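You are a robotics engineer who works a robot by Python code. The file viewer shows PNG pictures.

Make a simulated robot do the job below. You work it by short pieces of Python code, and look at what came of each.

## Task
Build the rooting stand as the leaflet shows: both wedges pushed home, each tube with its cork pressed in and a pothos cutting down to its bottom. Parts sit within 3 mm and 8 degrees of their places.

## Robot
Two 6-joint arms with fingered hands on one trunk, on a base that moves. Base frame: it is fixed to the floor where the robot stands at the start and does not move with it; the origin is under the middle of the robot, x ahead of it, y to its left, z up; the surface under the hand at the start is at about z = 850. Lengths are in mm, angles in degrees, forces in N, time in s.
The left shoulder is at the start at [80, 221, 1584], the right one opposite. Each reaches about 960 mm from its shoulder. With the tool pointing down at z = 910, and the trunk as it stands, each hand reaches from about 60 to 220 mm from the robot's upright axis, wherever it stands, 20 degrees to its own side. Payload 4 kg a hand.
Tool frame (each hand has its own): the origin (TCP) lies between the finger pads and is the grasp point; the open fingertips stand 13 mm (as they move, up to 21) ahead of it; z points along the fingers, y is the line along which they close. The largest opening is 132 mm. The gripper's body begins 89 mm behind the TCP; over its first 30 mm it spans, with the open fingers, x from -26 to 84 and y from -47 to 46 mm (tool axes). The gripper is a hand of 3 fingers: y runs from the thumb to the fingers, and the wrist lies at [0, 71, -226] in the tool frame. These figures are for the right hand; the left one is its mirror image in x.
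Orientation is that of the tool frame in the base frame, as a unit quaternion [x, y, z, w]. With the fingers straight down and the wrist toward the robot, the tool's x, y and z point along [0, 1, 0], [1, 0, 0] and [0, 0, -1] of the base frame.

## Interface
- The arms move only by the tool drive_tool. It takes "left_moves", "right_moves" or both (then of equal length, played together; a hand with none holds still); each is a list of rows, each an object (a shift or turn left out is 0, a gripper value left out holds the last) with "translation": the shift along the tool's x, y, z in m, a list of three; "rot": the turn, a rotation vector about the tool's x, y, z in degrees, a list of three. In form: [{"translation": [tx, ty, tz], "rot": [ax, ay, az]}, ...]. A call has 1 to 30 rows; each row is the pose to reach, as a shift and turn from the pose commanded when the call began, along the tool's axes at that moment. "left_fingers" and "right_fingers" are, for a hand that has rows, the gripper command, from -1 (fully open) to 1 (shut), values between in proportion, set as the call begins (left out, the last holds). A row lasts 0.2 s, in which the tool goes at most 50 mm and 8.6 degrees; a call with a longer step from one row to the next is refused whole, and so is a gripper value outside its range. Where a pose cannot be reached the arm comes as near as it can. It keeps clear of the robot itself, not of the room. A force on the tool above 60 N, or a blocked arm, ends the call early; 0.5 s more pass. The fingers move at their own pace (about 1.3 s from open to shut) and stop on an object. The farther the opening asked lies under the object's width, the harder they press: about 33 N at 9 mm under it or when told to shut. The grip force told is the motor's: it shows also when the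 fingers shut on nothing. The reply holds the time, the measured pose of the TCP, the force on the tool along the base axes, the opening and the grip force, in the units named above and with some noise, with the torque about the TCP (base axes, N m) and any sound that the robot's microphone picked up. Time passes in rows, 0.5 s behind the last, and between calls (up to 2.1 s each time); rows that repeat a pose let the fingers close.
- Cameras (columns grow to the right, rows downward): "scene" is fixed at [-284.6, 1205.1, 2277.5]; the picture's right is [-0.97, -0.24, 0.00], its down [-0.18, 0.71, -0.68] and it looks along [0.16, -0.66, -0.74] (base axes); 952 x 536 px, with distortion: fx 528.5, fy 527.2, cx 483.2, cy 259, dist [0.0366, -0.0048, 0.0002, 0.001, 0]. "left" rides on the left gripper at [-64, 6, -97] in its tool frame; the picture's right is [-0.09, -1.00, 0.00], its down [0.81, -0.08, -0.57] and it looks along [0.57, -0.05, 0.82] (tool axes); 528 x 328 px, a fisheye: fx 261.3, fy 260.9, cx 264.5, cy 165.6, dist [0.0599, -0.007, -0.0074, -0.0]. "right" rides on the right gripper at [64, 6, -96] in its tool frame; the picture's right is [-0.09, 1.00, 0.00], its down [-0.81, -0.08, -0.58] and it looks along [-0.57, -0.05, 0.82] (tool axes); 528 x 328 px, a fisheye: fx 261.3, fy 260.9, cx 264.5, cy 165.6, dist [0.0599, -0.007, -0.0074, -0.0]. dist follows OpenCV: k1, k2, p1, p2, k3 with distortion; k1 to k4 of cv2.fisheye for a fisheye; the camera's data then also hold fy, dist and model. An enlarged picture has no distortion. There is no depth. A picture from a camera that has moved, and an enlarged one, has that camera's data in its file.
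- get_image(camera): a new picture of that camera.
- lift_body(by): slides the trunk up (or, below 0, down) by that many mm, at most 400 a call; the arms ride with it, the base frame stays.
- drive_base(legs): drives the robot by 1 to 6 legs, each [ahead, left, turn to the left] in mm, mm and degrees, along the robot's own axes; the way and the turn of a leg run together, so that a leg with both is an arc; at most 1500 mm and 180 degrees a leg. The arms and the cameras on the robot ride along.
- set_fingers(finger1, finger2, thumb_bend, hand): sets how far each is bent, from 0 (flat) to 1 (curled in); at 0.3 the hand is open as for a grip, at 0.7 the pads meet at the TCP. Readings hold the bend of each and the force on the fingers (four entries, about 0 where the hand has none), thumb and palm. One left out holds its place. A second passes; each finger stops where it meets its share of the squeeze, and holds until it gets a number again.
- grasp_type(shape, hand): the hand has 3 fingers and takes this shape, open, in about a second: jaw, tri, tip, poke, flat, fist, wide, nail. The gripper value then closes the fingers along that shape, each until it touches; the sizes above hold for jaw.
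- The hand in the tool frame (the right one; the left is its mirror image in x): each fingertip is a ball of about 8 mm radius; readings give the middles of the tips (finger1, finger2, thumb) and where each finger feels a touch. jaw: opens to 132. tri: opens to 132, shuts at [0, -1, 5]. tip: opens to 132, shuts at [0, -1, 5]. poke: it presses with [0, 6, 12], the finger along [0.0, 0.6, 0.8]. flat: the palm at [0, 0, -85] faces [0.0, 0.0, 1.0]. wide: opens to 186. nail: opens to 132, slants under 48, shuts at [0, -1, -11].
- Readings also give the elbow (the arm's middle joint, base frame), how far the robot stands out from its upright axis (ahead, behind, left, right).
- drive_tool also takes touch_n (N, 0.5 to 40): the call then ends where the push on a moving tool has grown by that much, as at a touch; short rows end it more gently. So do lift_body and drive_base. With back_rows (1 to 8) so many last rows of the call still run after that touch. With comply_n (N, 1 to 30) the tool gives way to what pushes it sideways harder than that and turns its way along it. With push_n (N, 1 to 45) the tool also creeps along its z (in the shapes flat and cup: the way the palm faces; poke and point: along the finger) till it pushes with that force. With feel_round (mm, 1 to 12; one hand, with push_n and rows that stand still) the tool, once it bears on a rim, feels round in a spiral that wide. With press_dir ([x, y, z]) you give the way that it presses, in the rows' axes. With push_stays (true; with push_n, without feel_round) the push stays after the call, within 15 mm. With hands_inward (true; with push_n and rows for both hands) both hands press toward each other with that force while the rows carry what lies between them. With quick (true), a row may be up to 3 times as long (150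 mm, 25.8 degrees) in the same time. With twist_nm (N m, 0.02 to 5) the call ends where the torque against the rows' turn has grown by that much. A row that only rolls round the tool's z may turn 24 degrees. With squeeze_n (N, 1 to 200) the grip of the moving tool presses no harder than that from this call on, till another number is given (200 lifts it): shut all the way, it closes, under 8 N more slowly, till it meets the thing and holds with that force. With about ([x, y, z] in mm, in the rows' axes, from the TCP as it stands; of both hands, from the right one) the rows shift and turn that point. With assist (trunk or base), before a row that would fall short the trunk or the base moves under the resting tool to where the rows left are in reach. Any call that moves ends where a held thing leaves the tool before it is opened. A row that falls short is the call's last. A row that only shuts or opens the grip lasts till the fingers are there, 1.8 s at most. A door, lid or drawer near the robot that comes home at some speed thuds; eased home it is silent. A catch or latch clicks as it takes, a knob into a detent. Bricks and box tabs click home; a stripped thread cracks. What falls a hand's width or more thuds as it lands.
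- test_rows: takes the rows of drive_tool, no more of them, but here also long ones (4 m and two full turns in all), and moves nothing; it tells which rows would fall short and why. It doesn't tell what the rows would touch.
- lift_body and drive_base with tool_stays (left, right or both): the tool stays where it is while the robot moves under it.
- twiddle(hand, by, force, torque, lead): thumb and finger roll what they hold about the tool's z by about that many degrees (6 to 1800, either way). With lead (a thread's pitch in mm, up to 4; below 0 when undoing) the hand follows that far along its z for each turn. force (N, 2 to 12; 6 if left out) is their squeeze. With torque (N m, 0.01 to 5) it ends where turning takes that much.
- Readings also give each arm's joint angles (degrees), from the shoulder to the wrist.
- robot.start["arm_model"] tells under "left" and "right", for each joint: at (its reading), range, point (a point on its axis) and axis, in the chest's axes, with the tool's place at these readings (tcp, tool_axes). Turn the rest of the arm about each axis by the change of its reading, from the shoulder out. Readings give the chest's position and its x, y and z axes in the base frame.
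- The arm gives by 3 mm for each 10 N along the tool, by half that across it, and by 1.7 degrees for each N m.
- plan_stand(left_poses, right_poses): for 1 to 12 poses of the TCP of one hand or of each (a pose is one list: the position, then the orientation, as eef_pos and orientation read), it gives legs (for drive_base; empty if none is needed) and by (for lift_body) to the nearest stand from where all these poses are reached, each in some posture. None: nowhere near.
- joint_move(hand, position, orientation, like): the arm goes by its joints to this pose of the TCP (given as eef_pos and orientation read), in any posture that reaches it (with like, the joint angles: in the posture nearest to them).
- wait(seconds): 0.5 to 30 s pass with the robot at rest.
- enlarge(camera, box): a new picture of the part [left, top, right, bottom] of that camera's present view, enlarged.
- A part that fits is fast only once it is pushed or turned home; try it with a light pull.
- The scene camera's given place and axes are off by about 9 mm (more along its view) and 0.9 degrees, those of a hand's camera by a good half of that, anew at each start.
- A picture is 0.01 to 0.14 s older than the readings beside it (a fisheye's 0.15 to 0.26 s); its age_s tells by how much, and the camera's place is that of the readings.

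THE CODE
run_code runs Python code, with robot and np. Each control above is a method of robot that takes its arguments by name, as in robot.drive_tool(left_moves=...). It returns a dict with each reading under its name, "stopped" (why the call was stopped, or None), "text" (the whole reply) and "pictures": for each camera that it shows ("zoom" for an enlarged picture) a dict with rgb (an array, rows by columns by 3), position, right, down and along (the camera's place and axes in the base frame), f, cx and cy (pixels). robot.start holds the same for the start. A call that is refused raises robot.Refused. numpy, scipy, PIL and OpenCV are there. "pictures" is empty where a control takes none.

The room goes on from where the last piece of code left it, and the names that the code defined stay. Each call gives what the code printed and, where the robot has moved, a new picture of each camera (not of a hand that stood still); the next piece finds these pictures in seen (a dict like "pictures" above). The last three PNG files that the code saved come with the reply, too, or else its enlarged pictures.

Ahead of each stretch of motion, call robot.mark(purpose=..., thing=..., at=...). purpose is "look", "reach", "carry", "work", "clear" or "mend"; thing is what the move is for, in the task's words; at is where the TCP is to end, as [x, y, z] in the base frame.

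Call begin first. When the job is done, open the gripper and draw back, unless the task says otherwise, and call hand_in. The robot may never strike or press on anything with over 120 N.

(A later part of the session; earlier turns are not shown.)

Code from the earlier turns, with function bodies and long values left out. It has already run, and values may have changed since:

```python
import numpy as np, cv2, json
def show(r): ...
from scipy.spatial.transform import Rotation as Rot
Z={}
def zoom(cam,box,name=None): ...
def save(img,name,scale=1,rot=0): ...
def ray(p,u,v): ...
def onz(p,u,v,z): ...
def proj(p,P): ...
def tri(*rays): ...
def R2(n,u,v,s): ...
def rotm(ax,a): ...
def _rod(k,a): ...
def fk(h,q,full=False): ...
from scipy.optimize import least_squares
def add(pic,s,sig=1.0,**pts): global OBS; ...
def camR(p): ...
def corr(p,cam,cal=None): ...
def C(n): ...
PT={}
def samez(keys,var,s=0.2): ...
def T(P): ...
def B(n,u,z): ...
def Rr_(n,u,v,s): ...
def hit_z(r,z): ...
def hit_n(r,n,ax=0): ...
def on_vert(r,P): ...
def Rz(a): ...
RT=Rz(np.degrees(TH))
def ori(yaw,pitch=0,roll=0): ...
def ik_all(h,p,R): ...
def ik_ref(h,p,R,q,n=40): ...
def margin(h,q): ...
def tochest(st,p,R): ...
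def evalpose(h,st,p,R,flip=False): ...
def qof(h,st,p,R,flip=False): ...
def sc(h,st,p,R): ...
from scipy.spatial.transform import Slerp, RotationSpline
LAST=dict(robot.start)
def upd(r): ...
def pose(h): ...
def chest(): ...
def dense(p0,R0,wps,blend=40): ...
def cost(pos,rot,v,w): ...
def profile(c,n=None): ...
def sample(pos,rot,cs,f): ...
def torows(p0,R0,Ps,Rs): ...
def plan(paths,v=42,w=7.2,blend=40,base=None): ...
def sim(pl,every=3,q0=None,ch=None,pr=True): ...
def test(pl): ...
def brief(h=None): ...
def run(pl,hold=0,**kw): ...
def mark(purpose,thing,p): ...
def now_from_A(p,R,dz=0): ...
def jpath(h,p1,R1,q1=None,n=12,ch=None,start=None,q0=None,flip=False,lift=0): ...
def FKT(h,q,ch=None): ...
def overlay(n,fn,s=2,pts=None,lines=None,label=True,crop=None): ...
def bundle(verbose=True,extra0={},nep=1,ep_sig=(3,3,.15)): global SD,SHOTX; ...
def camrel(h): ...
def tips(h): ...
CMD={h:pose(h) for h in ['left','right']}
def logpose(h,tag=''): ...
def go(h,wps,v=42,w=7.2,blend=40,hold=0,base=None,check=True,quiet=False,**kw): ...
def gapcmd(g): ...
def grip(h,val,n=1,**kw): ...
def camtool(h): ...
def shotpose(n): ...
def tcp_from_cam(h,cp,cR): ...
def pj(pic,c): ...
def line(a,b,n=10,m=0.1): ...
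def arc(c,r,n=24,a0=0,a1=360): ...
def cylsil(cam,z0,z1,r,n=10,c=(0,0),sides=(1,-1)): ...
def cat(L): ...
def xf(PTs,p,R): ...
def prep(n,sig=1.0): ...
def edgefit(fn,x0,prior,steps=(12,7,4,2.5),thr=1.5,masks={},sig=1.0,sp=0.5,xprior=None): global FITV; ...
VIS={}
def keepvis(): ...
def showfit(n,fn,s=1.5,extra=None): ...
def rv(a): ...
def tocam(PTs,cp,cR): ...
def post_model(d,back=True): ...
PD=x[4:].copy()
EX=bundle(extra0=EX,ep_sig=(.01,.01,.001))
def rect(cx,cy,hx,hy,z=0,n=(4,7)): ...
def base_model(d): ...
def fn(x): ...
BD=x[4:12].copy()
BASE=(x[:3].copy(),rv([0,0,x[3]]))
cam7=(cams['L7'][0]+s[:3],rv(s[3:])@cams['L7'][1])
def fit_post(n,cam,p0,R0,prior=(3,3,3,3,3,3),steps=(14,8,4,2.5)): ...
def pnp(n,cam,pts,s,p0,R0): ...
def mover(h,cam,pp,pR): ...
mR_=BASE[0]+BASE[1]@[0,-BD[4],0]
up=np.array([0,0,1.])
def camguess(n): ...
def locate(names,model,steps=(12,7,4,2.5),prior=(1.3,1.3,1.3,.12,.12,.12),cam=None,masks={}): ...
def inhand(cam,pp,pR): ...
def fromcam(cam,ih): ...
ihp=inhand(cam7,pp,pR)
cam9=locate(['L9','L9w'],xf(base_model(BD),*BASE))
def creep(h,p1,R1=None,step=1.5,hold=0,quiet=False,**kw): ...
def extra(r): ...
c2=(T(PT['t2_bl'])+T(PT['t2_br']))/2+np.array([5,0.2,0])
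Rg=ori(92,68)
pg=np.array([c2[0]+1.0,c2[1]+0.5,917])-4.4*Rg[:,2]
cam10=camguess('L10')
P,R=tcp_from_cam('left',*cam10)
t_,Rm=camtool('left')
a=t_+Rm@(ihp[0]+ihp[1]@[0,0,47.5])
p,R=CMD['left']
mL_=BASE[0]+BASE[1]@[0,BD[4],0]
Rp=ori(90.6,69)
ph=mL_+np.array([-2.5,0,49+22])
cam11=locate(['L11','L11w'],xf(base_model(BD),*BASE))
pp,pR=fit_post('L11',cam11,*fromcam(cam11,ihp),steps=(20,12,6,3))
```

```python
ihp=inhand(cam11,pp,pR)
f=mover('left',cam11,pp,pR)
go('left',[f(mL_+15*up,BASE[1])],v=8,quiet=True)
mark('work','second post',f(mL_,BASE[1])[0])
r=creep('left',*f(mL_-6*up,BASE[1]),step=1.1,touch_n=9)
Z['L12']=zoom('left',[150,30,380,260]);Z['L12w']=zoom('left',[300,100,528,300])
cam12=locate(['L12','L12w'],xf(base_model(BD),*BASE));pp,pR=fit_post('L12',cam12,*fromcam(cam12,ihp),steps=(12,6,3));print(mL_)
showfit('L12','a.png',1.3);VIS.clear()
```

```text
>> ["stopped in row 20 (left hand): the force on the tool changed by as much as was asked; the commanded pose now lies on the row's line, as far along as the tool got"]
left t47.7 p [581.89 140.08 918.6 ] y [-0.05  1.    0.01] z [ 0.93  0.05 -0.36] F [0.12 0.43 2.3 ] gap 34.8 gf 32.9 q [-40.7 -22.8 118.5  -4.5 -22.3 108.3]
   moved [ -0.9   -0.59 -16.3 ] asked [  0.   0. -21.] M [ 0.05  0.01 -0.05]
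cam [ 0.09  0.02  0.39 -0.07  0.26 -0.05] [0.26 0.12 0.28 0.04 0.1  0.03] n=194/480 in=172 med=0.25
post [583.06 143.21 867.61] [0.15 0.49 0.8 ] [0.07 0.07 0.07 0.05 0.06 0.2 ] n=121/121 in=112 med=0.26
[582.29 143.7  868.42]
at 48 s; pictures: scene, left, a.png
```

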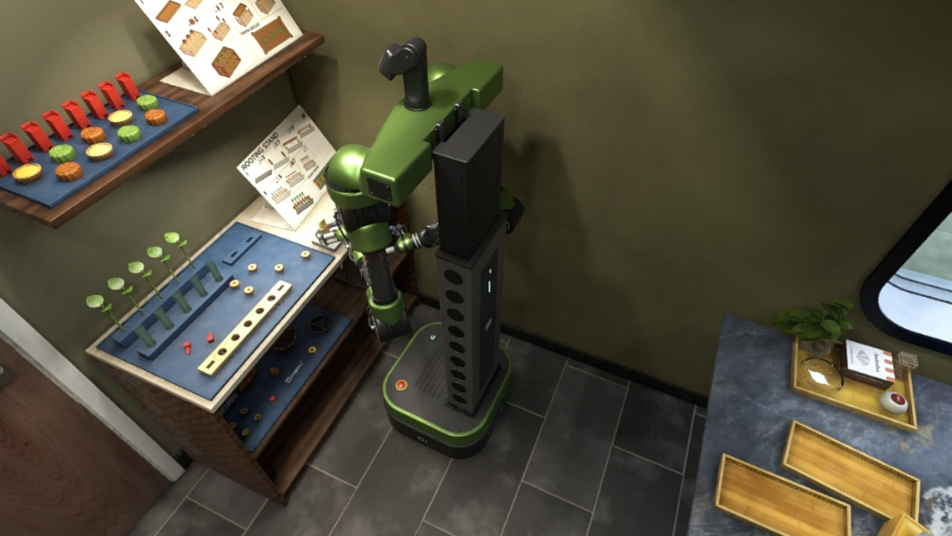

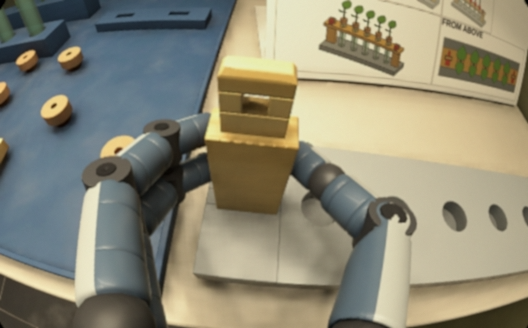

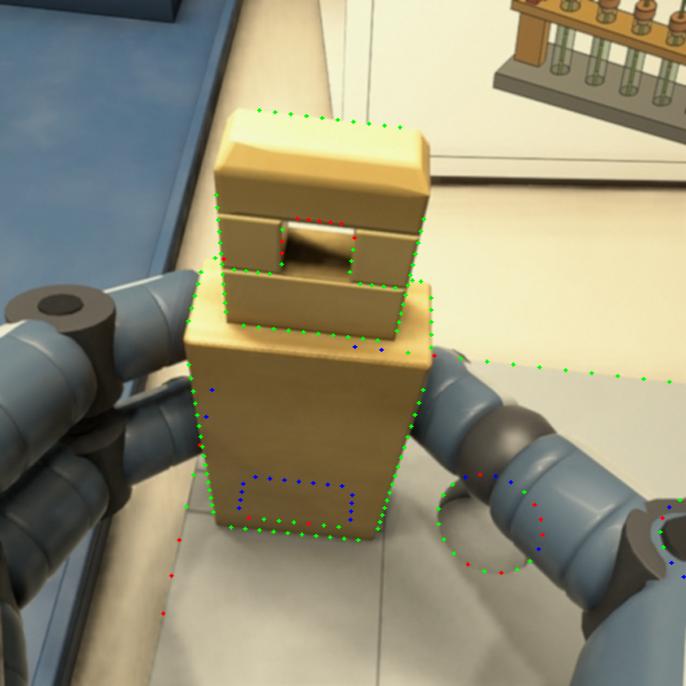

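```python
mark('clear','second post',CMD['left'][0]+[0,0,222])
grip('left',gapcmd(76))
def lift(by,**kw):
    b=chest()[0][2];r=upd(robot.lift_body(by=by,**kw));extra(r);dz=chest()[0][2]-b
    for h in CMD:
        if kw.get('tool_stays') not in (h,'both'): CMD[h]=(CMD[h][0]+[0,0,dz],CMD[h][1])
    brief();print(chest()[0],LAST['trunk travel left (down, up)'])
lift(222)
rc=T(PT['rh3']);ryaw=np.degrees(np.arctan2(-(T(PT['rh5'])-T(PT['rh1']))[0],(T(PT['rh5'])-T(PT['rh1']))[1]));print(rc,ryaw,[T(PT[k]) for k in('rail_nl','rail_fl','rail_nr','rail_fr')])
Rr=ori(ryaw)
W=[((570,420,1010),ori(45,25,10),100),(rc+[0,0,45],ori(ryaw,0,4))]
pl=plan({'left':W},base=CMD);sim(pl,2);test(pl)
Z['R13']=zoom('right',[60,0,500,200]);overlay('R13','a.png',1.5,label=False)
```

```text
left t49.1 p [581.99 140.1  918.3 ] y [-0.06  1.    0.01] z [ 0.93  0.06 -0.37] F [-0.78 -0.16 -0.7 ] gap 75.1 gf 0.1 q [-40.6 -22.7 118.8  -3.9 -23.4 107.9]
   tips [[-12.5, 45.1, 4.2], [12.7, 45.9, 5.4], [-0.1, -47.2, 4.8]] ff [0.0, 0.0, 0.0, 0.0, 0.0, 0.0] []
left t52.4 p [ 581.83  140.37 1137.5 ] y [-0.06  1.    0.01] z [ 0.93  0.06 -0.37] F [-0.65  0.18 -0.3 ] gap 75.8 gf 0.0 q [-40.5 -22.6 118.6  -3.8 -23.3 107.9]
right t52.4 p [461.55 -19.45 986.  ] y [-0. -1.  0.] z [ 0.93 -0.   -0.38] F [-0.25 -0.26  0.  ] gap 132.0 gf 0.0 q [  0.3 -40.5 100.1  99.5 -40.9 -12.8]
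[ 111.21  129.95 1586.7 ] [-840.0, 0.0]
[569.96 558.34 875.57] 2.0528414982543604 [array([537.47, 744.31, 875.55]), array([587.84, 745.88, 875.58]), array([551.59, 371.35, 875.62]), array([601.54, 373.13, 875.53])]
l 0 [ 580  154 1134] q [-36 -24 120  11 -26  93] m27 e0.0 dq14 el [  92  418 1228] wr [ 371  217 1227]
l 2 [ 577  217 1105] q [-14 -25 122  43 -50  56] m25 e0.0 dq15 el [  62  380 1232] wr [ 397  299 1233]
l 4 [ 575  285 1073] q [  7 -20 119  49 -80  43] m28 e0.0 dq14 el [  92  339 1222] wr [ 433  381 1237]
l 6 [ 572  353 1041] q [  19  -11  111   44 -103   34] m12 e0.0 dq10 el [ 152  339 1212] wr [ 476  451 1233]
l 8 [ 571  412 1011] q [  24   -2  100   35 -116   22] m-1 e0.0 dq6 el [ 206  360 1211] wr [ 519  503 1223]
l 10 [570 460 983] q [  26    5   89   21 -122    8] m-7 e0.0 dq7 el [ 250  382 1217] wr [ 558  534 1208]
l 12 [570 501 958] q [  26   11   79    6 -122   -8] m-7 e0.0 dq7 el [ 283  399 1227] wr [ 590  550 1188]
l 14 [570 540 933] q [  26   16   68   -9 -117  -20] m-2 e0.0 dq6 el [ 313  412 1238] wr [ 615  558 1164]
l 16 [570 558 921] q [  25   19   62  -15 -113  -25] m1 e0.0 dq1 el [ 326  418 1244] wr [ 625  560 1151]
left rows 17 min margin -7.8 max step 22.3
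left hand would fall short: row 9, 10, 11, 12, 13, 14, 15, 16, 17 (row 9: joint 5 at its end (1 is at the shoulder); short by 4.0 mm and 1.0 degrees; another posture of the arm reaches the last pose; with assist the robot looks for a place from which the rows are in reach)
left fingertips at the last pose, as now bent (base frame): [[713.0, 415.0, 917.0], [718.0, 439.0, 917.0], [624.0, 442.0, 912.0]]
at 52 s; pictures: scene, right, left, a.png
```

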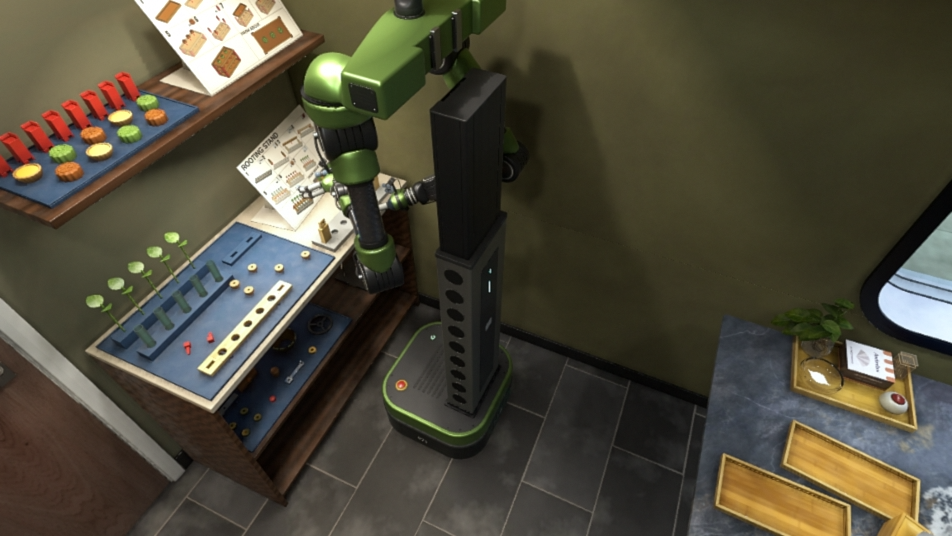

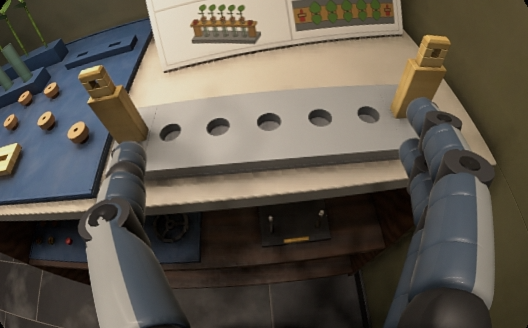

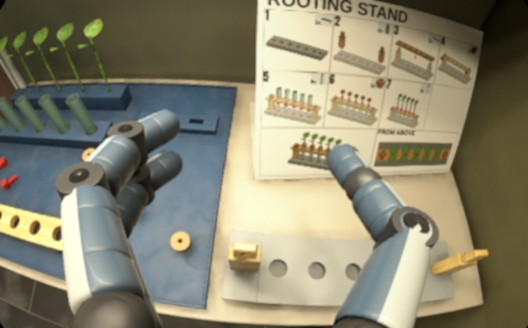

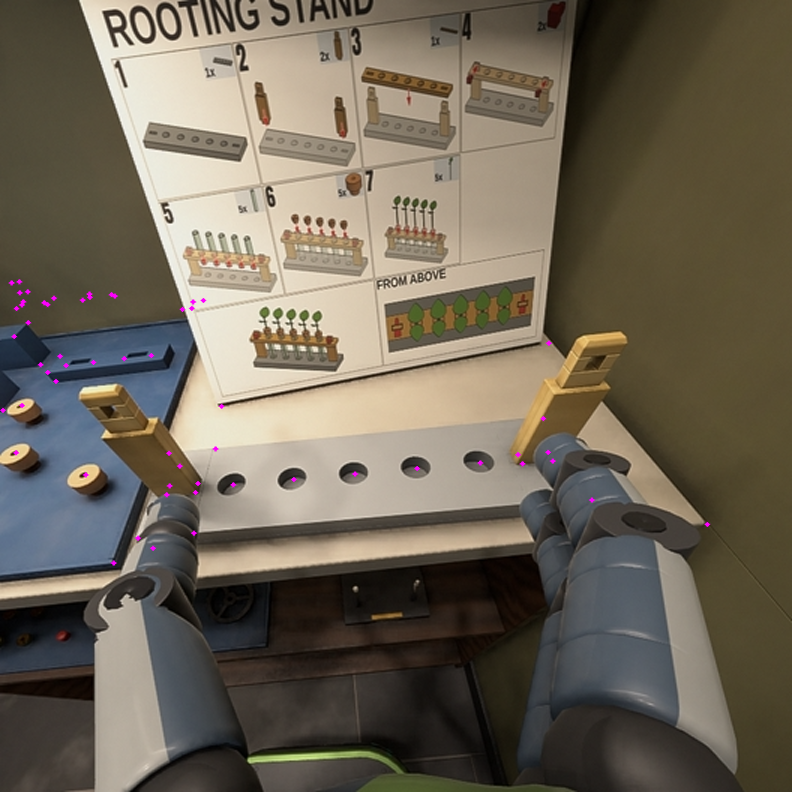

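```python
W=[((565,400,1000),ori(50,30,15),100),(rc+[-8,-15,55],ori(12,3,12),30),(rc+[0,0,22],ori(ryaw,0,1))]
pl=plan({'left':W},base=CMD);sim(pl,3)
mark('reach','rail',rc)
go('left',W)
Z['L14']=zoom('left',[130,0,400,270]);overlay('L14','a.png',label=False)
```

```text
l 0 [ 579  154 1133] q [-36 -24 119  10 -25  94] m27 e0.0 dq13 el [  92  419 1228] wr [ 371  216 1226]
l 3 [ 573  255 1079] q [ -3 -25 120  47 -62  48] m27 e0.0 dq14 el [  63  358 1230] wr [ 407  338 1224]
l 6 [ 568  359 1022] q [ 19 -14 110  43 -97  31] m18 e0.0 dq9 el [ 134  332 1214] wr [ 459  446 1214]
l 9 [564 441 980] q [  26   -2   97   27 -113   13] m2 e0.0 dq6 el [ 205  360 1211] wr [ 513  514 1200]
l 12 [563 506 949] q [  28    6   83    7 -116   -7] m-1 e0.0 dq6 el [ 256  388 1219] wr [ 559  547 1182]
l 15 [566 552 912] q [  26   17   63  -11 -112  -21] m2 e0.0 dq9 el [ 317  415 1240] wr [ 613  561 1143]
l 17 [570 558 898] q [  25   23   51  -15 -110  -23] m5 e0.0 dq3 el [ 349  426 1256] wr [ 637  561 1124]
left rows 18 min margin -1.4 max step 21.9
left hand would fall short: row 12, 13 (row 12: joint 5 at its end (1 is at the shoulder); short by 11.0 mm and 4.0 degrees; another posture of the arm reaches the last pose; with assist the robot looks for a place from which the rows are in reach)
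left fingertips at the last pose, as now bent (base frame): [[713.0, 415.0, 892.0], [718.0, 439.0, 892.0], [624.0, 442.0, 891.0]]
l 0 [ 579  154 1133] q [-36 -24 119  10 -25  94] m27 e0.0 dq13 el [  92  419 1228] wr [ 371  216 1226]
l 2 [ 576  219 1098] q [-15 -26 121  42 -47  57] m26 e0.0 dq15 el [  59  384 1233] wr [ 392  297 1225]
l 4 [ 571  290 1059] q [  6 -22 118  47 -75  41] m29 e0.0 dq13 el [  81  339 1225] wr [ 423  377 1222]
l 6 [ 568  359 1022] q [ 19 -14 110  43 -97  31] m18 e0.0 dq9 el [ 134  332 1214] wr [ 459  446 1214]
l 8 [565 416 993] q [  25   -6  101   33 -109   20] m5 e0.0 dq5 el [ 184  350 1210] wr [ 496  496 1205]
l 10 [564 463 969] q [  27    1   92   20 -115    7] m0 e0.0 dq6 el [ 224  370 1213] wr [ 530  528 1194]
l 12 [563 506 949] q [  28    6   83    7 -116   -7] m-1 e0.0 dq6 el [ 256  388 1219] wr [ 559  547 1182]
l 14 [563 543 926] q [  27   12   72   -6 -114  -18] m1 e0.0 dq6 el [ 290  405 1230] wr [ 590  560 1161]
l 16 [569 557 902] q [  25   21   55  -14 -111  -23] m4 e0.0 dq8 el [ 339  423 1251] wr [ 630  561 1130]
l 17 [570 558 898] q [  25   23   51  -15 -110  -23] m5 e0.0 dq3 el [ 349  426 1256] wr [ 637  561 1124]
left rows 18 min margin -1.4 max step 21.9
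Traceback (most recent call last):
  File "code40", line 4, in <module>
    go('left',W)
    ~~^^^^^^^^^^
  File "code28", line 13, in go
    print(t);sim(pl,2);raise RuntimeError('not in reach')
                       ^^^^^^^^^^^^^^^^^^^^^^^^^^^^^^^^^^
RuntimeError: not in reach
at 52 s; pictures: scene
```

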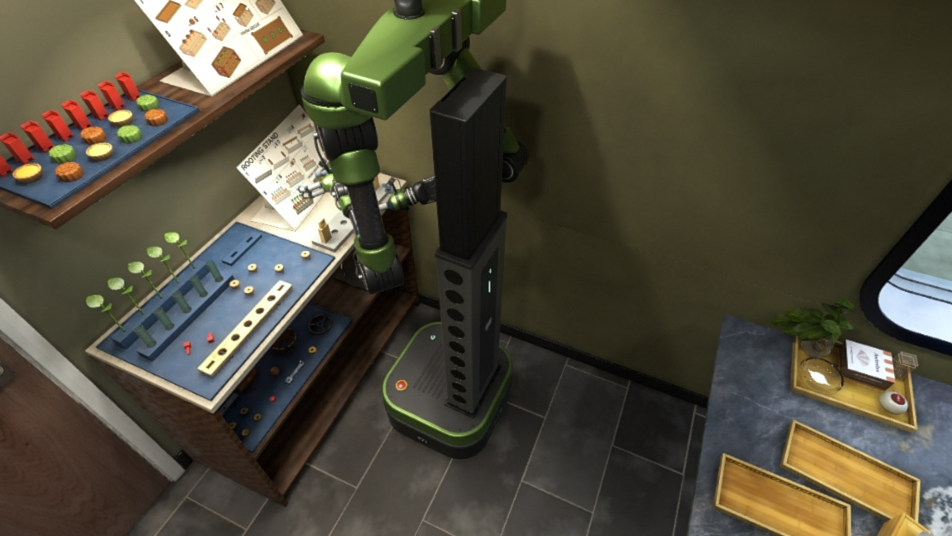

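```python
W=[((565,400,990),ori(50,32,22),100),(rc+[-8,-15,48],ori(10,4,17),30),(rc+[0,0,22],ori(ryaw,0,1))]
pl=plan({'left':W},base=CMD);sim(pl,pr=False)
go('left',W)
Z['L14']=zoom('left',[130,0,400,270]);overlay('L14','a.png',label=False)
```

```text
left rows 18 min margin 4.3 max step 21.2
left t57.3 p [572.19 558.52 896.2 ] y [1.   0.04 0.02] z [ 0.02  0.   -1.  ] F [-0.14  0.18 -0.3 ] gap 75.9 gf 0.1 q [  25.    21.8   52.5  -15.2 -110.4  -23.4]
   read-cmd [ 2.24  0.18 -1.37] [-0.01  0.1   0.26] camrel [-63.33   3.94 -97.04]
at 57 s; pictures: scene, left, a.png
```

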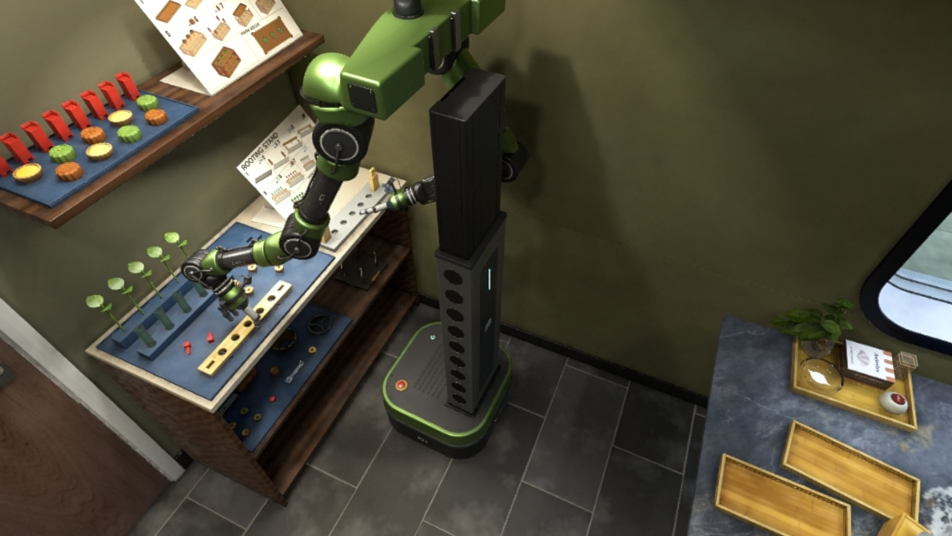

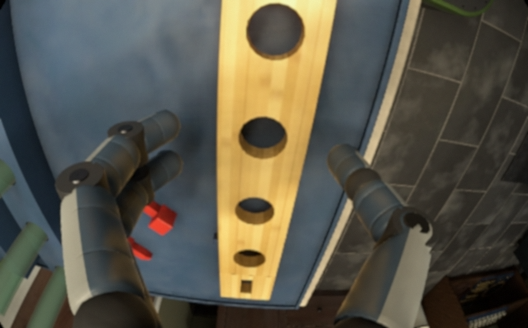

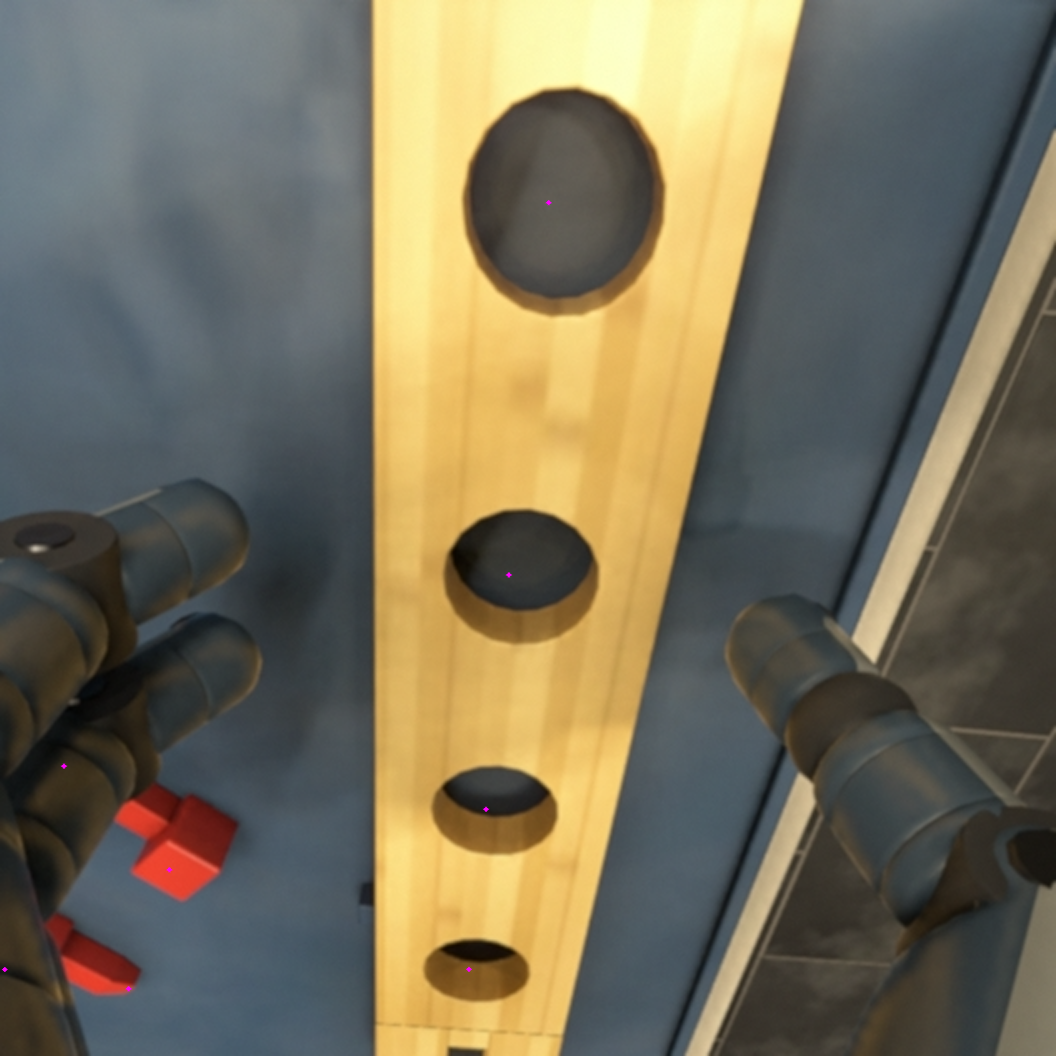

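```python
Z['L14e']=zoom('left',[200,225,300,325]);Z['L14w']=zoom('left',[105,185,195,275])
add('L14',2,rh2=(564,201),rh3=(521,576),rh4=(495,809),rh5=(476,969),w2_h=(178,867))
EX=bundle(extra0=EX,ep_sig=(.01,.01,.001))
def rail_model(d,under=False,cam=None):
    hw,hl,pit,rh,mu,mhx,mhy,th=d
    L=rect(0,0,hw,hl,0,(8,40))+rect(0,mu,mhx,mhy)+rect(0,-mu,mhx,mhy)+[arc((0,pit*k,0),rh,20) for k in range(-2,3)]
    if under: L+=[arc((0,pit*k,-th),rh,8,50,130) for k in range(0,3)]
    return cat(L)
names=['L14','L14e','L_rail','S_wedge','L1_post'];grp={'L14':0,'L14e':0,'L_rail':1,'S_wedge':2,'L1_post':3}
cams={n:shotpose(n) for n in names if n!='L14e'};cams['L14e']=cams['L14'];rc=T(PT['rh3'])
def fn(x):
    out={}
    for n in names:
        m=xf(rail_model(x[4:12],n[:3]=='L14'),x[:3],rv([0,0,x[3]]))
        s=x[12+6*grp[n]:18+6*grp[n]];out[n]=tocam(m,cams[n][0]+s[:3],rv(s[3:])@cams[n][1])
    return out
x,sd,info=edgefit(fn,np.r_[rc,ryaw,25,186.3,56.15,13,160.3,5.5,13.5,10,np.zeros(24)],[1,1,1,.5]+[1,1,.03,.5,.5,.5,.5,2]+[.4,.4,.4,.04,.04,.04]*4,steps=(5,3,2));keepvis();print(x[:12],sd[:12],info)
RD=x[4:12].copy();RAIL0=(x[:3].copy(),rv([0,0,x[3]]));s=x[12:18];cam14=(cams['L14'][0]+s[:3],rv(s[3:])@cams['L14'][1])
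Pv,Rv=tcp_from_cam('left',*cam14);print(Pv,Rv[:,1],Rv[:,2],CMD['left'][0])
showfit('L14e','a.png',1.5);VIS.clear();save(Z['L14w'],'b.png',1.5)
```

```text
rms 0.46 cons max 0.94 epoch [-0. -0. -0.] [0.01 0.01 0.  ] shot max [1.29 1.84 2.08 0.05 0.05 0.08]
left [ 2.27 -0.9  -8.43 -0.33  0.46 -0.11] +- [0.74 0.64 1.14 0.08 0.07 0.08]
right [-6.2   3.01 -0.21 -0.23  0.75  0.11] +- [1.04 1.05 1.18 0.13 0.11 0.1 ]
scene [-4.14  5.94 14.78 -0.24  0.17 -0.82] +- [3.31 4.13 3.24 0.11 0.09 0.09]
  bad S_post ph_nl_top [-0.63 -3.01]
{'zb': 869.03, 'zt': 849.12, 'zc': 877.06, 'zr': 876.1, 'ztube': 971.0, 'zch': 896.12, 'zm': 856.54, 'zrim': 859.91, 'zph': 869.81, 'zw': 871.49, 'zwt': 861.76, 'zth': 885.59}
[569.08 558.96 876.12   2.05  25.05 186.68  56.13  13.06 160.46   5.42  13.32  11.71] [0.28 0.26 0.31 0.04 0.02 0.09 0.03 0.02 0.08 0.03 0.06 0.06] n=694/1248 in=683 med=0.25
[571.93 558.27 895.85] [1.   0.04 0.02] [ 0.02 -0.   -1.  ] [569.96 558.34 897.57]
at 57 s; pictures: a.png, b.png
```

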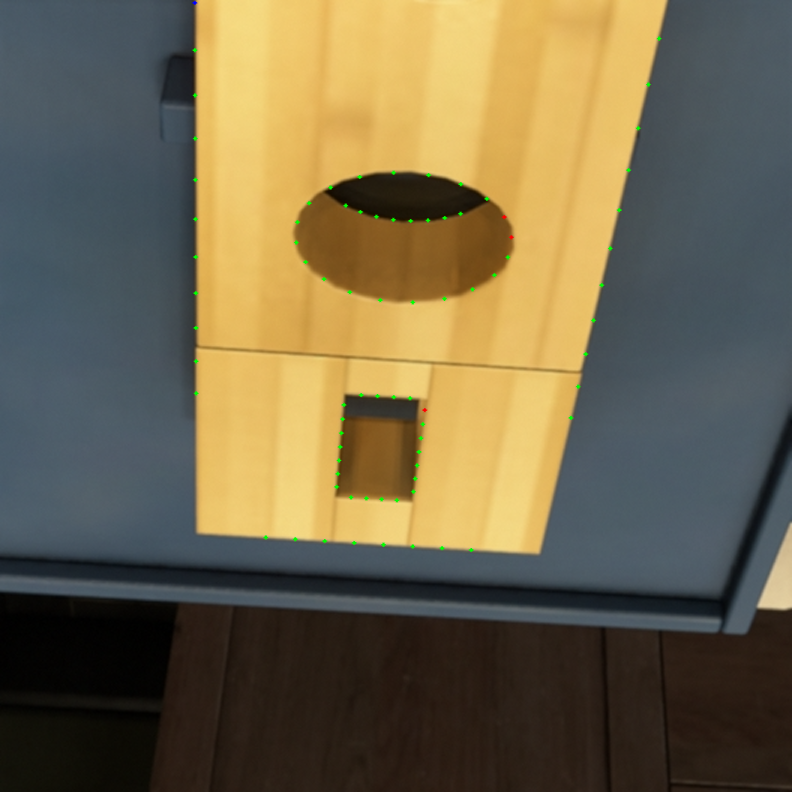

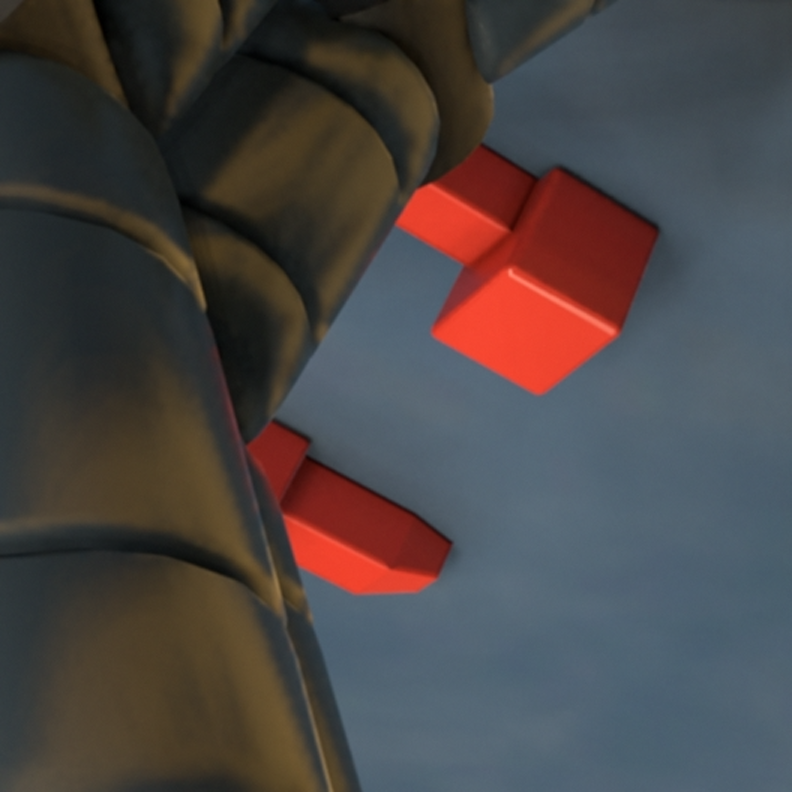

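```python
t_,Rm=camtool('left');a=t_+Rm@(ihp[0]+ihp[1]@[0,0,49.5]);print('post2 mid in tool',a)
GY=float(a[1])
Rr=ori(2.05,0,2);tgt=RAIL0[0]+[0,0,-5.9]-Rr@np.array([0,GY,4.0])
p,R=CMD['left'];pg=p+(tgt-Pv)
go('left',[(pg,Rr)],v=10,fingers=gapcmd(66))
grip('left',1.0)
Z['L15']=zoom('left',[130,0,400,270]);save(Z['L15'],'a.png',1.3)
cs=BASE[0].copy()
W=[(pg+[0,0,18],ori(2,0,3),8),(pg+[0,-40,75],ori(2,0,19),50),((575,370,1005),ori(2,0,33),80),((582,150,1005),ori(1,0,22),80),(cs+[0,10,127],ori(.6,0,5),10),(cs+[-1.5,0,119.5],ori(.57,0,2))]
pl=plan({'left':W},v=32,w=5,base=CMD);sim(pl,2);test(pl)
```

```text
post2 mid in tool [0.14 2.81 1.77]
left t58.6 p [565.86 559.08 873.8 ] y [1.   0.04 0.03] z [ 0.03  0.   -1.  ] F [0.33 0.37 1.  ] gap 65.0 gf 0.1 q [  25.6   22.2   48.1  -14.8 -105.6  -22.7]
   read-cmd [ 1.7   0.16 -2.05] [0.05 0.3  0.11] camrel [-64.01   5.52 -97.24]
left t60.2 p [566.35 558.15 874.6 ] y [1.   0.04 0.03] z [ 0.03  0.   -1.  ] F [-0.02  0.61  0.1 ] gap 45.8 gf 32.7 q [  25.6   22.1   48.   -14.8 -105.5  -22.7]
   tips [[-11.3, 31.1, 4.6], [12.6, 30.7, 5.3], [0.2, -28.8, 2.7]] ff [16.2, 14.2, 0.0, 0.0, 30.5, 0.0] [('left_touch', [[-11.6, 25.3, 4.1], [12.4, 25.9, 3.4], [-0.2, -24.5, 3.9]])]
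l 0 [564 559 888] q [  26   20   54  -15 -108  -24] m6 e0.0 dq5 el [ 338  423 1248] wr [ 624  561 1117]
l 2 [564 538 924] q [  25   10   75  -12 -112  -25] m3 e0.0 dq10 el [ 283  395 1224] wr [ 589  539 1159]
l 4 [566 497 958] q [  22    1   92   -7 -111  -21] m3 e0.0 dq7 el [ 233  369 1212] wr [ 552  497 1194]
l 6 [570 439 980] q [  14   -4  101   -3 -110  -13] m4 e0.0 dq4 el [ 199  353 1209] wr [ 533  438 1213]
l 8 [574 379 996] q [   4   -7  106   -1 -109   -3] m5 e0.0 dq5 el [ 179  350 1209] wr [ 522  377 1227]
l 10 [ 577  317 1004] q [  -6   -7  107    1 -110    8] m4 e0.0 dq5 el [ 183  351 1209] wr [ 525  316 1235]
l 12 [ 579  255 1005] q [ -16   -3  104    4 -113   18] m1 e0.0 dq4 el [ 208  346 1210] wr [ 538  254 1238]
l 14 [ 581  192 1005] q [ -24    3   98    7 -115   27] m0 e0.0 dq4 el [ 239  329 1213] wr [ 554  192 1240]
l 16 [ 582  130 1003] q [ -30   10   89   12 -117   34] m-1 e0.0 dq4 el [ 276  301 1223] wr [ 575  130 1239]
l 18 [ 583   68 1000] q [ -35   19   76   17 -117   40] m-1 e0.0 dq7 el [ 317  263 1243] wr [ 601   68 1236]
l 20 [584   5 996] q [ -38   30   58   22 -113   43] m1 e0.0 dq10 el [ 361  216 1280] wr [ 629    6 1228]
l 22 [582 -17 988] q [ -39   37   44   25 -110   42] m4 e0.0 dq4 el [ 387  191 1309] wr [ 645  -16 1216]
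left rows 23 min margin -1.8 max step 11.3
left hand would fall short: row 17, 18, 19, 20 (row 17: joint 5 at its end (1 is at the shoulder); short by 30.0 mm and 3.0 degrees; another posture of the arm reaches the last pose; with assist the robot looks for a place from which the rows are in reach)
left fingertips at the last pose, as now bent (base frame): [[598.0, -149.0, 983.0], [602.0, -126.0, 983.0], [541.0, -126.0, 983.0]]
at 60 s; pictures: scene, left, a.png
```

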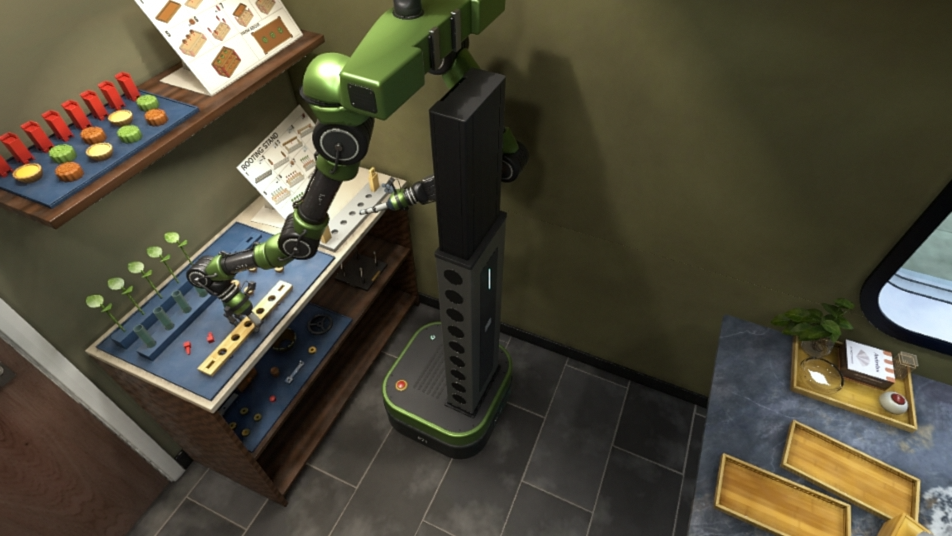

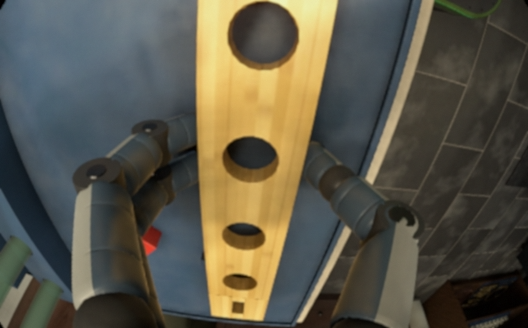

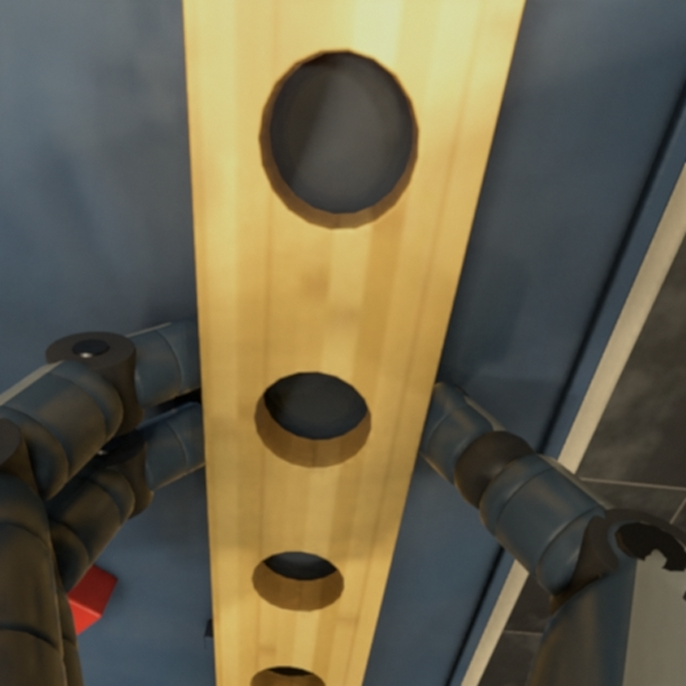

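```python
W=[(pg+[0,0,18],ori(2,0,3),8),(pg+[0,-40,75],ori(2,0,19),50),((575,370,1005),ori(3,0,33),80),((585,160,1008),ori(8,0,27),80),(cs+[0,25,131],ori(3,0,10),20),(cs+[-3.5,0,120.5],ori(.57,0,2))]
pl=plan({'left':W},v=32,w=5,base=CMD);sim(pl,pr=False)
mark('carry','rail',cs+[-2,0,81])
go('left',W,v=32,w=5)
Z['L16']=zoom('left',[130,0,400,270]);Z['L16e']=zoom('left',[190,228,290,328])
Z['R16l']=zoom('right',[50,20,190,160]);Z['R16r']=zoom('right',[360,0,480,130]);Z['R16m']=zoom('right',[140,0,400,190])
save(Z['L16e'],'a.png',1.5);save(Z['R16l'],'b.png',1.5);save(Z['R16r'],'c.png',1.5)
```

```text
left rows 23 min margin 1.2 max step 11.5
left t65.4 p [581.02 -18.01 987.3 ] y [1.   0.01 0.03] z [ 0.03  0.   -1.  ] F [-0.06 -0.22 -1.2 ] gap 45.8 gf 33.0 q [ -39.1   35.7   45.8   24.8 -110.6   42.4]
   read-cmd [ 0.65 -1.38 -1.62] [0.02 0.05 0.12] camrel [-63.96   7.19 -97.53]
at 65 s; pictures: scene, left, a.png, b.png, c.png
```

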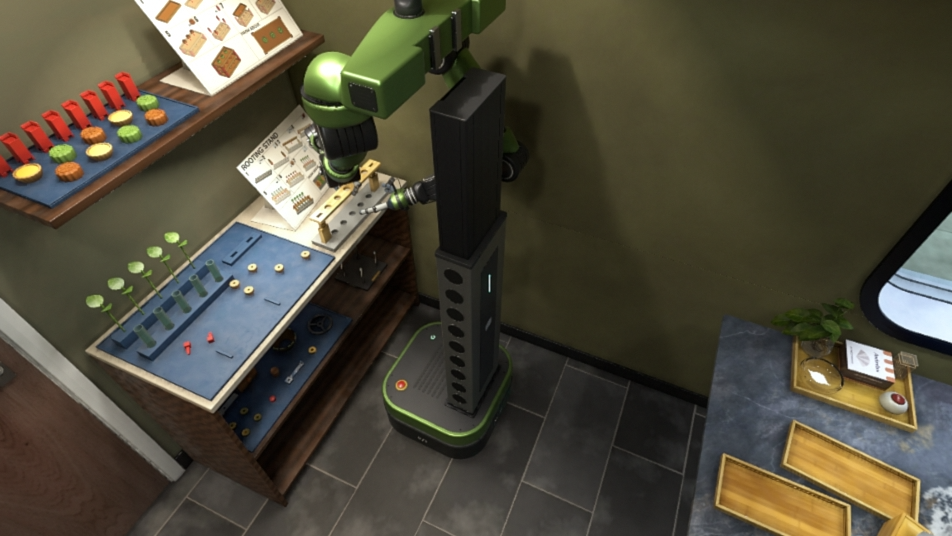

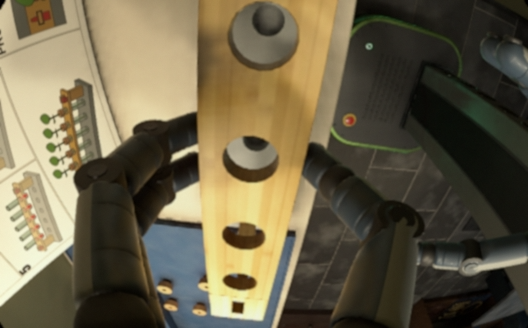

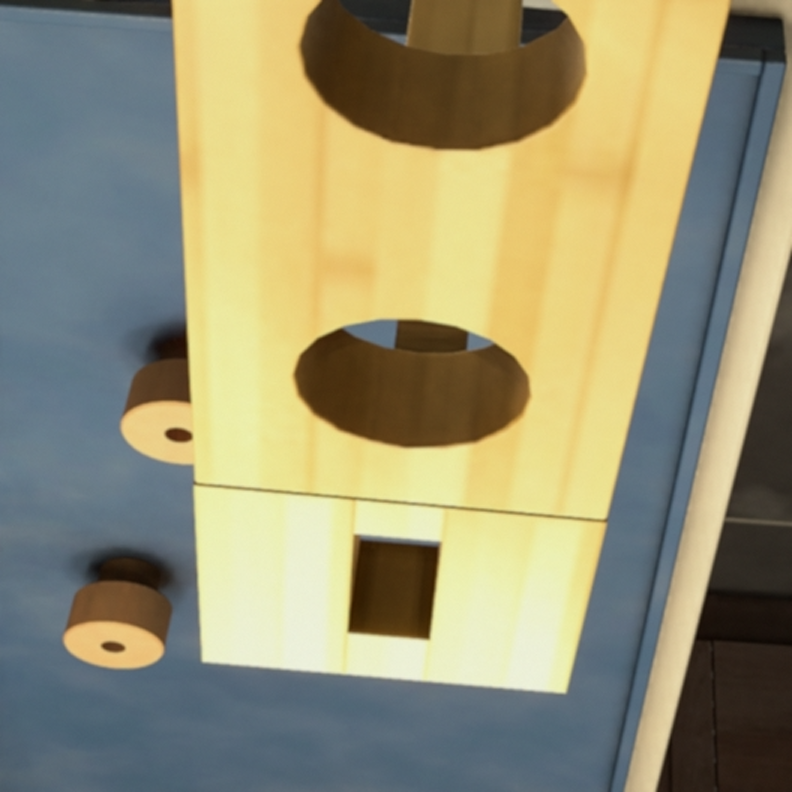

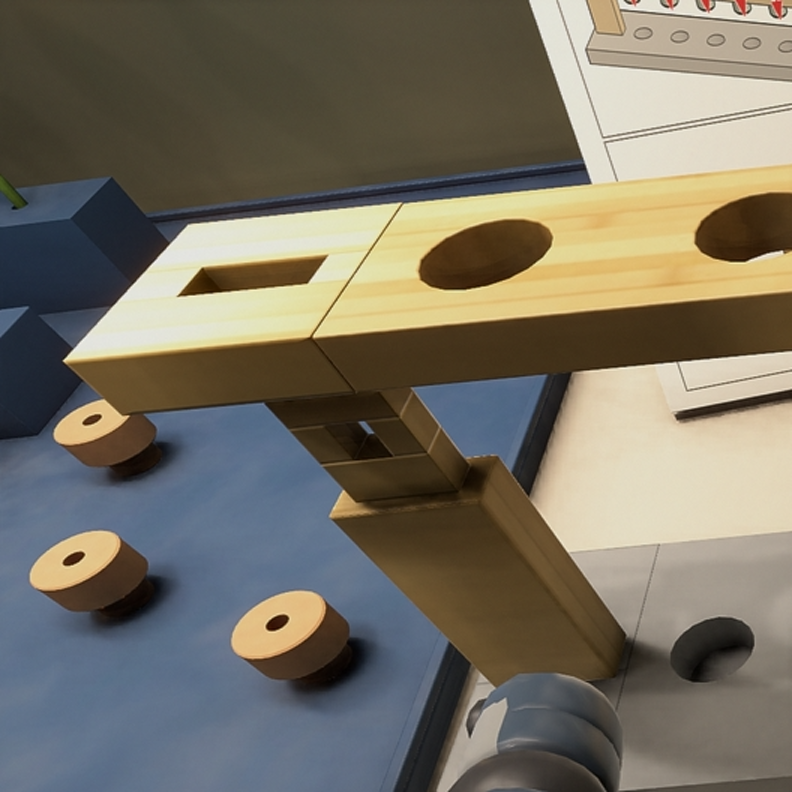

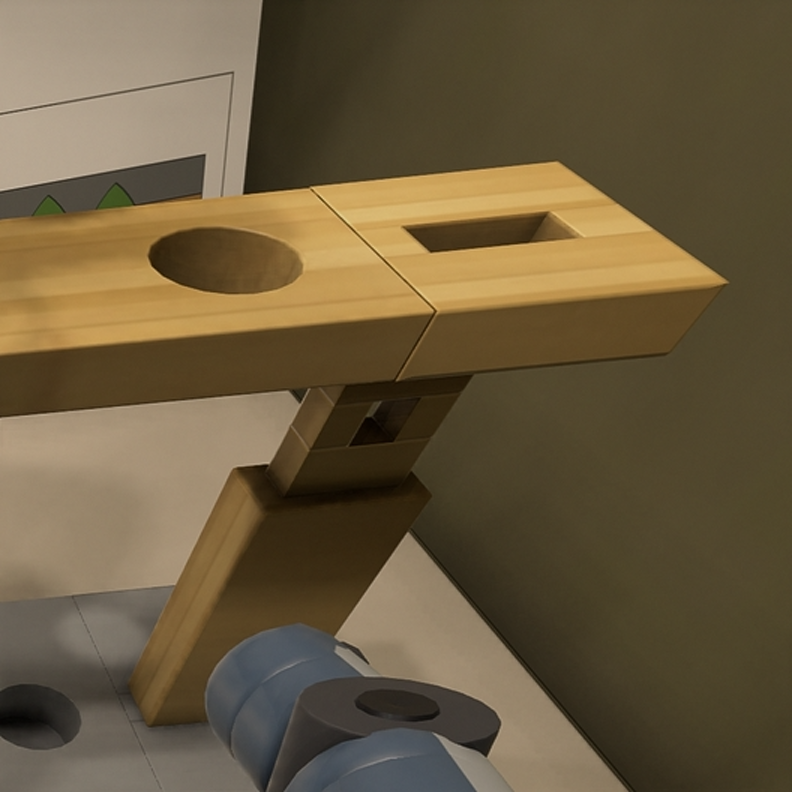

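```python
logpose('right')
RN=['R16l','R16r','R16m']
def base_vis():
    hw,hl,pit,rh,mu,mhx,mhy,seam=BD
    return xf(cat([line((hw,-130,0),(hw,130,0),30),line((-hw,-100,0),(-hw,100,0),30)]+[arc((0,pit*k,0),rh,24) for k in range(-2,3)]),*BASE)
camR16=locate(RN,base_vis());VIS.clear()
def rail_front(d):
    hw,hl,pit,rh,mu,mhx,mhy,th=d
    return cat([rail_model(d),line((-hw,-hl,-th),(-hw,hl,-th),50,.02)])
p0,R0=pnp('R16l',camR16,[((-25,186.7,0),(66,361)),((25,186.7,0),(189,225)),((-25,186.7,-11.7),(128,414)),((0,112.3,0),(485,254)),((-5.4,173.8,0),(178,295)),((5.4,147.1,0),(327,255))],1.5,cs+[0,0,121],BASE[1])
def fn(x): return {n:tocam(xf(rail_front(RD),p0+x[:3],rv(x[3:])@R0),*camR16) for n in RN}
P_=np.array([(-25,-186.7,0),(25,-186.7,0),(-25,-186.7,-11.7),(0,-112.3,0)]);uv=(np.array([(728,283),(558,162),(667,355),(226,260)])+.5)/1.5-.5
P2=np.array([(-25,186.7,0),(25,186.7,0),(-25,186.7,-11.7),(0,112.3,0)]);uv2=(np.array([(66,361),(189,225),(128,414),(485,254)])+.5)/1.5-.5
s=least_squares(lambda x:np.r_[(pj(Z['R16r'],(P_@(rv(x[3:])@R0).T+p0+x[:3]-camR16[0])@camR16[1])-uv).ravel(),(pj(Z['R16l'],(P2@(rv(x[3:])@R0).T+p0+x[:3]-camR16[0])@camR16[1])-uv2).ravel()],np.zeros(6));print(np.abs(s.fun).max())
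x,sd,info=edgefit(fn,s.x,[2,2,2,2,2,2],steps=(4,3,2));keepvis();rp,rR=p0+x[:3],rv(x[3:])@R0;print('rail',rp,np.degrees(Rot.from_matrix(rR).as_rotvec()),sd,info)
def post_side(side):
    hw,ht,tw,ew,e0,e1,zt,tt,hb=PD
    s=side # +1: camera sees the +y face
    L=[line((-ht,-s*hw,15),(-ht,-s*hw,hb),14),line((ht,s*hw,0),(ht,s*hw,hb),14),line((-5,-s*tw,hb+2),(-5,-s*tw,e1),8),line((5,s*tw,hb+2),(5,s*tw,e1),8),line((-5,-tw,hb),(-5,tw,hb)),line((-5,ew,e0),(-5,tw,e0),4,.2),line((-5,-ew,e0),(-5,-tw,e0),4,.2),line((-ht,s*hw,0),(ht,s*hw,0),5),line((ht,s*tw+s*2,hb),(ht,s*hw,hb),3,.2)]
    return cat(L)
TOPS=[]
for n,m,s in (('R16l',mL_,-1),('R16r',mR_,1)):
    def fn(x): return {n:tocam(xf(post_side(s),m+[x[0],x[1],0],rv([x[2],x[3],0])@BASE[1]),*camR16)}
    x,sd,info=edgefit(fn,np.zeros(4),[.4,.4,1.5,1.5],steps=(8,4,2));keepvis();top=m+[x[0],x[1],0]+rv([x[2],x[3],0])@[0,0,100];TOPS.append(top);print(x,info,'top',top)
print('slots',rp+rR@[0,160.4,-11.7],rp+rR@[0,-160.4,-11.7])
camL16=camguess('L16');Pv,Rv=tcp_from_cam('left',*camL16)
def fn(x): return {n:tocam(xf(rail_model(RD,True),rp+x[:3],rv(x[3:])@rR),*camL16) for n in ['L16','L16e']}
x,sd,info=edgefit(fn,np.zeros(6),[3,3,3,1,1,1],steps=(20,10,5,2.5));print('left cam says',x,info,'in tool',Rv.T@(rp+x[:3]-Pv))
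showfit('R16l','a.png',1.3);showfit('R16r','b.png',1.3);VIS.clear()
```

```text
read-cmd [ 0.91 -2.47 -2.3 ] [0.09 0.01 0.06] camrel [ 63.28   3.77 -96.09]
cam [-1.09 -0.75  0.17  0.02 -0.   -0.06] [0.23 0.42 0.25 0.06 0.06 0.05] n=224/540 in=224 med=0.01
pnp rms 0.82
2.256693449054225
rail [584.33 -18.71 989.63] [0.22 0.3  0.08] [0.05 0.05 0.02 0.01 0.04 0.03] n=341/870 in=330 med=0.25
[0.27 0.24 0.27 0.34] n=69/70 in=51 med=0.51 top [583.14 143.46 968.41]
[ 0.05 -1.32 -0.3   0.47] n=65/70 in=43 med=0.66 top [ 586.32 -177.76  968.41]
slots [584.04 141.73 978.53] [ 584.5  -179.07  977.32]
left cam says [ 1.24  1.    0.24  0.07 -0.01  0.07] n=246/528 in=211 med=0.42 in tool [ 0.84  2.92 -2.16]
at 65 s; pictures: a.png, b.png
```

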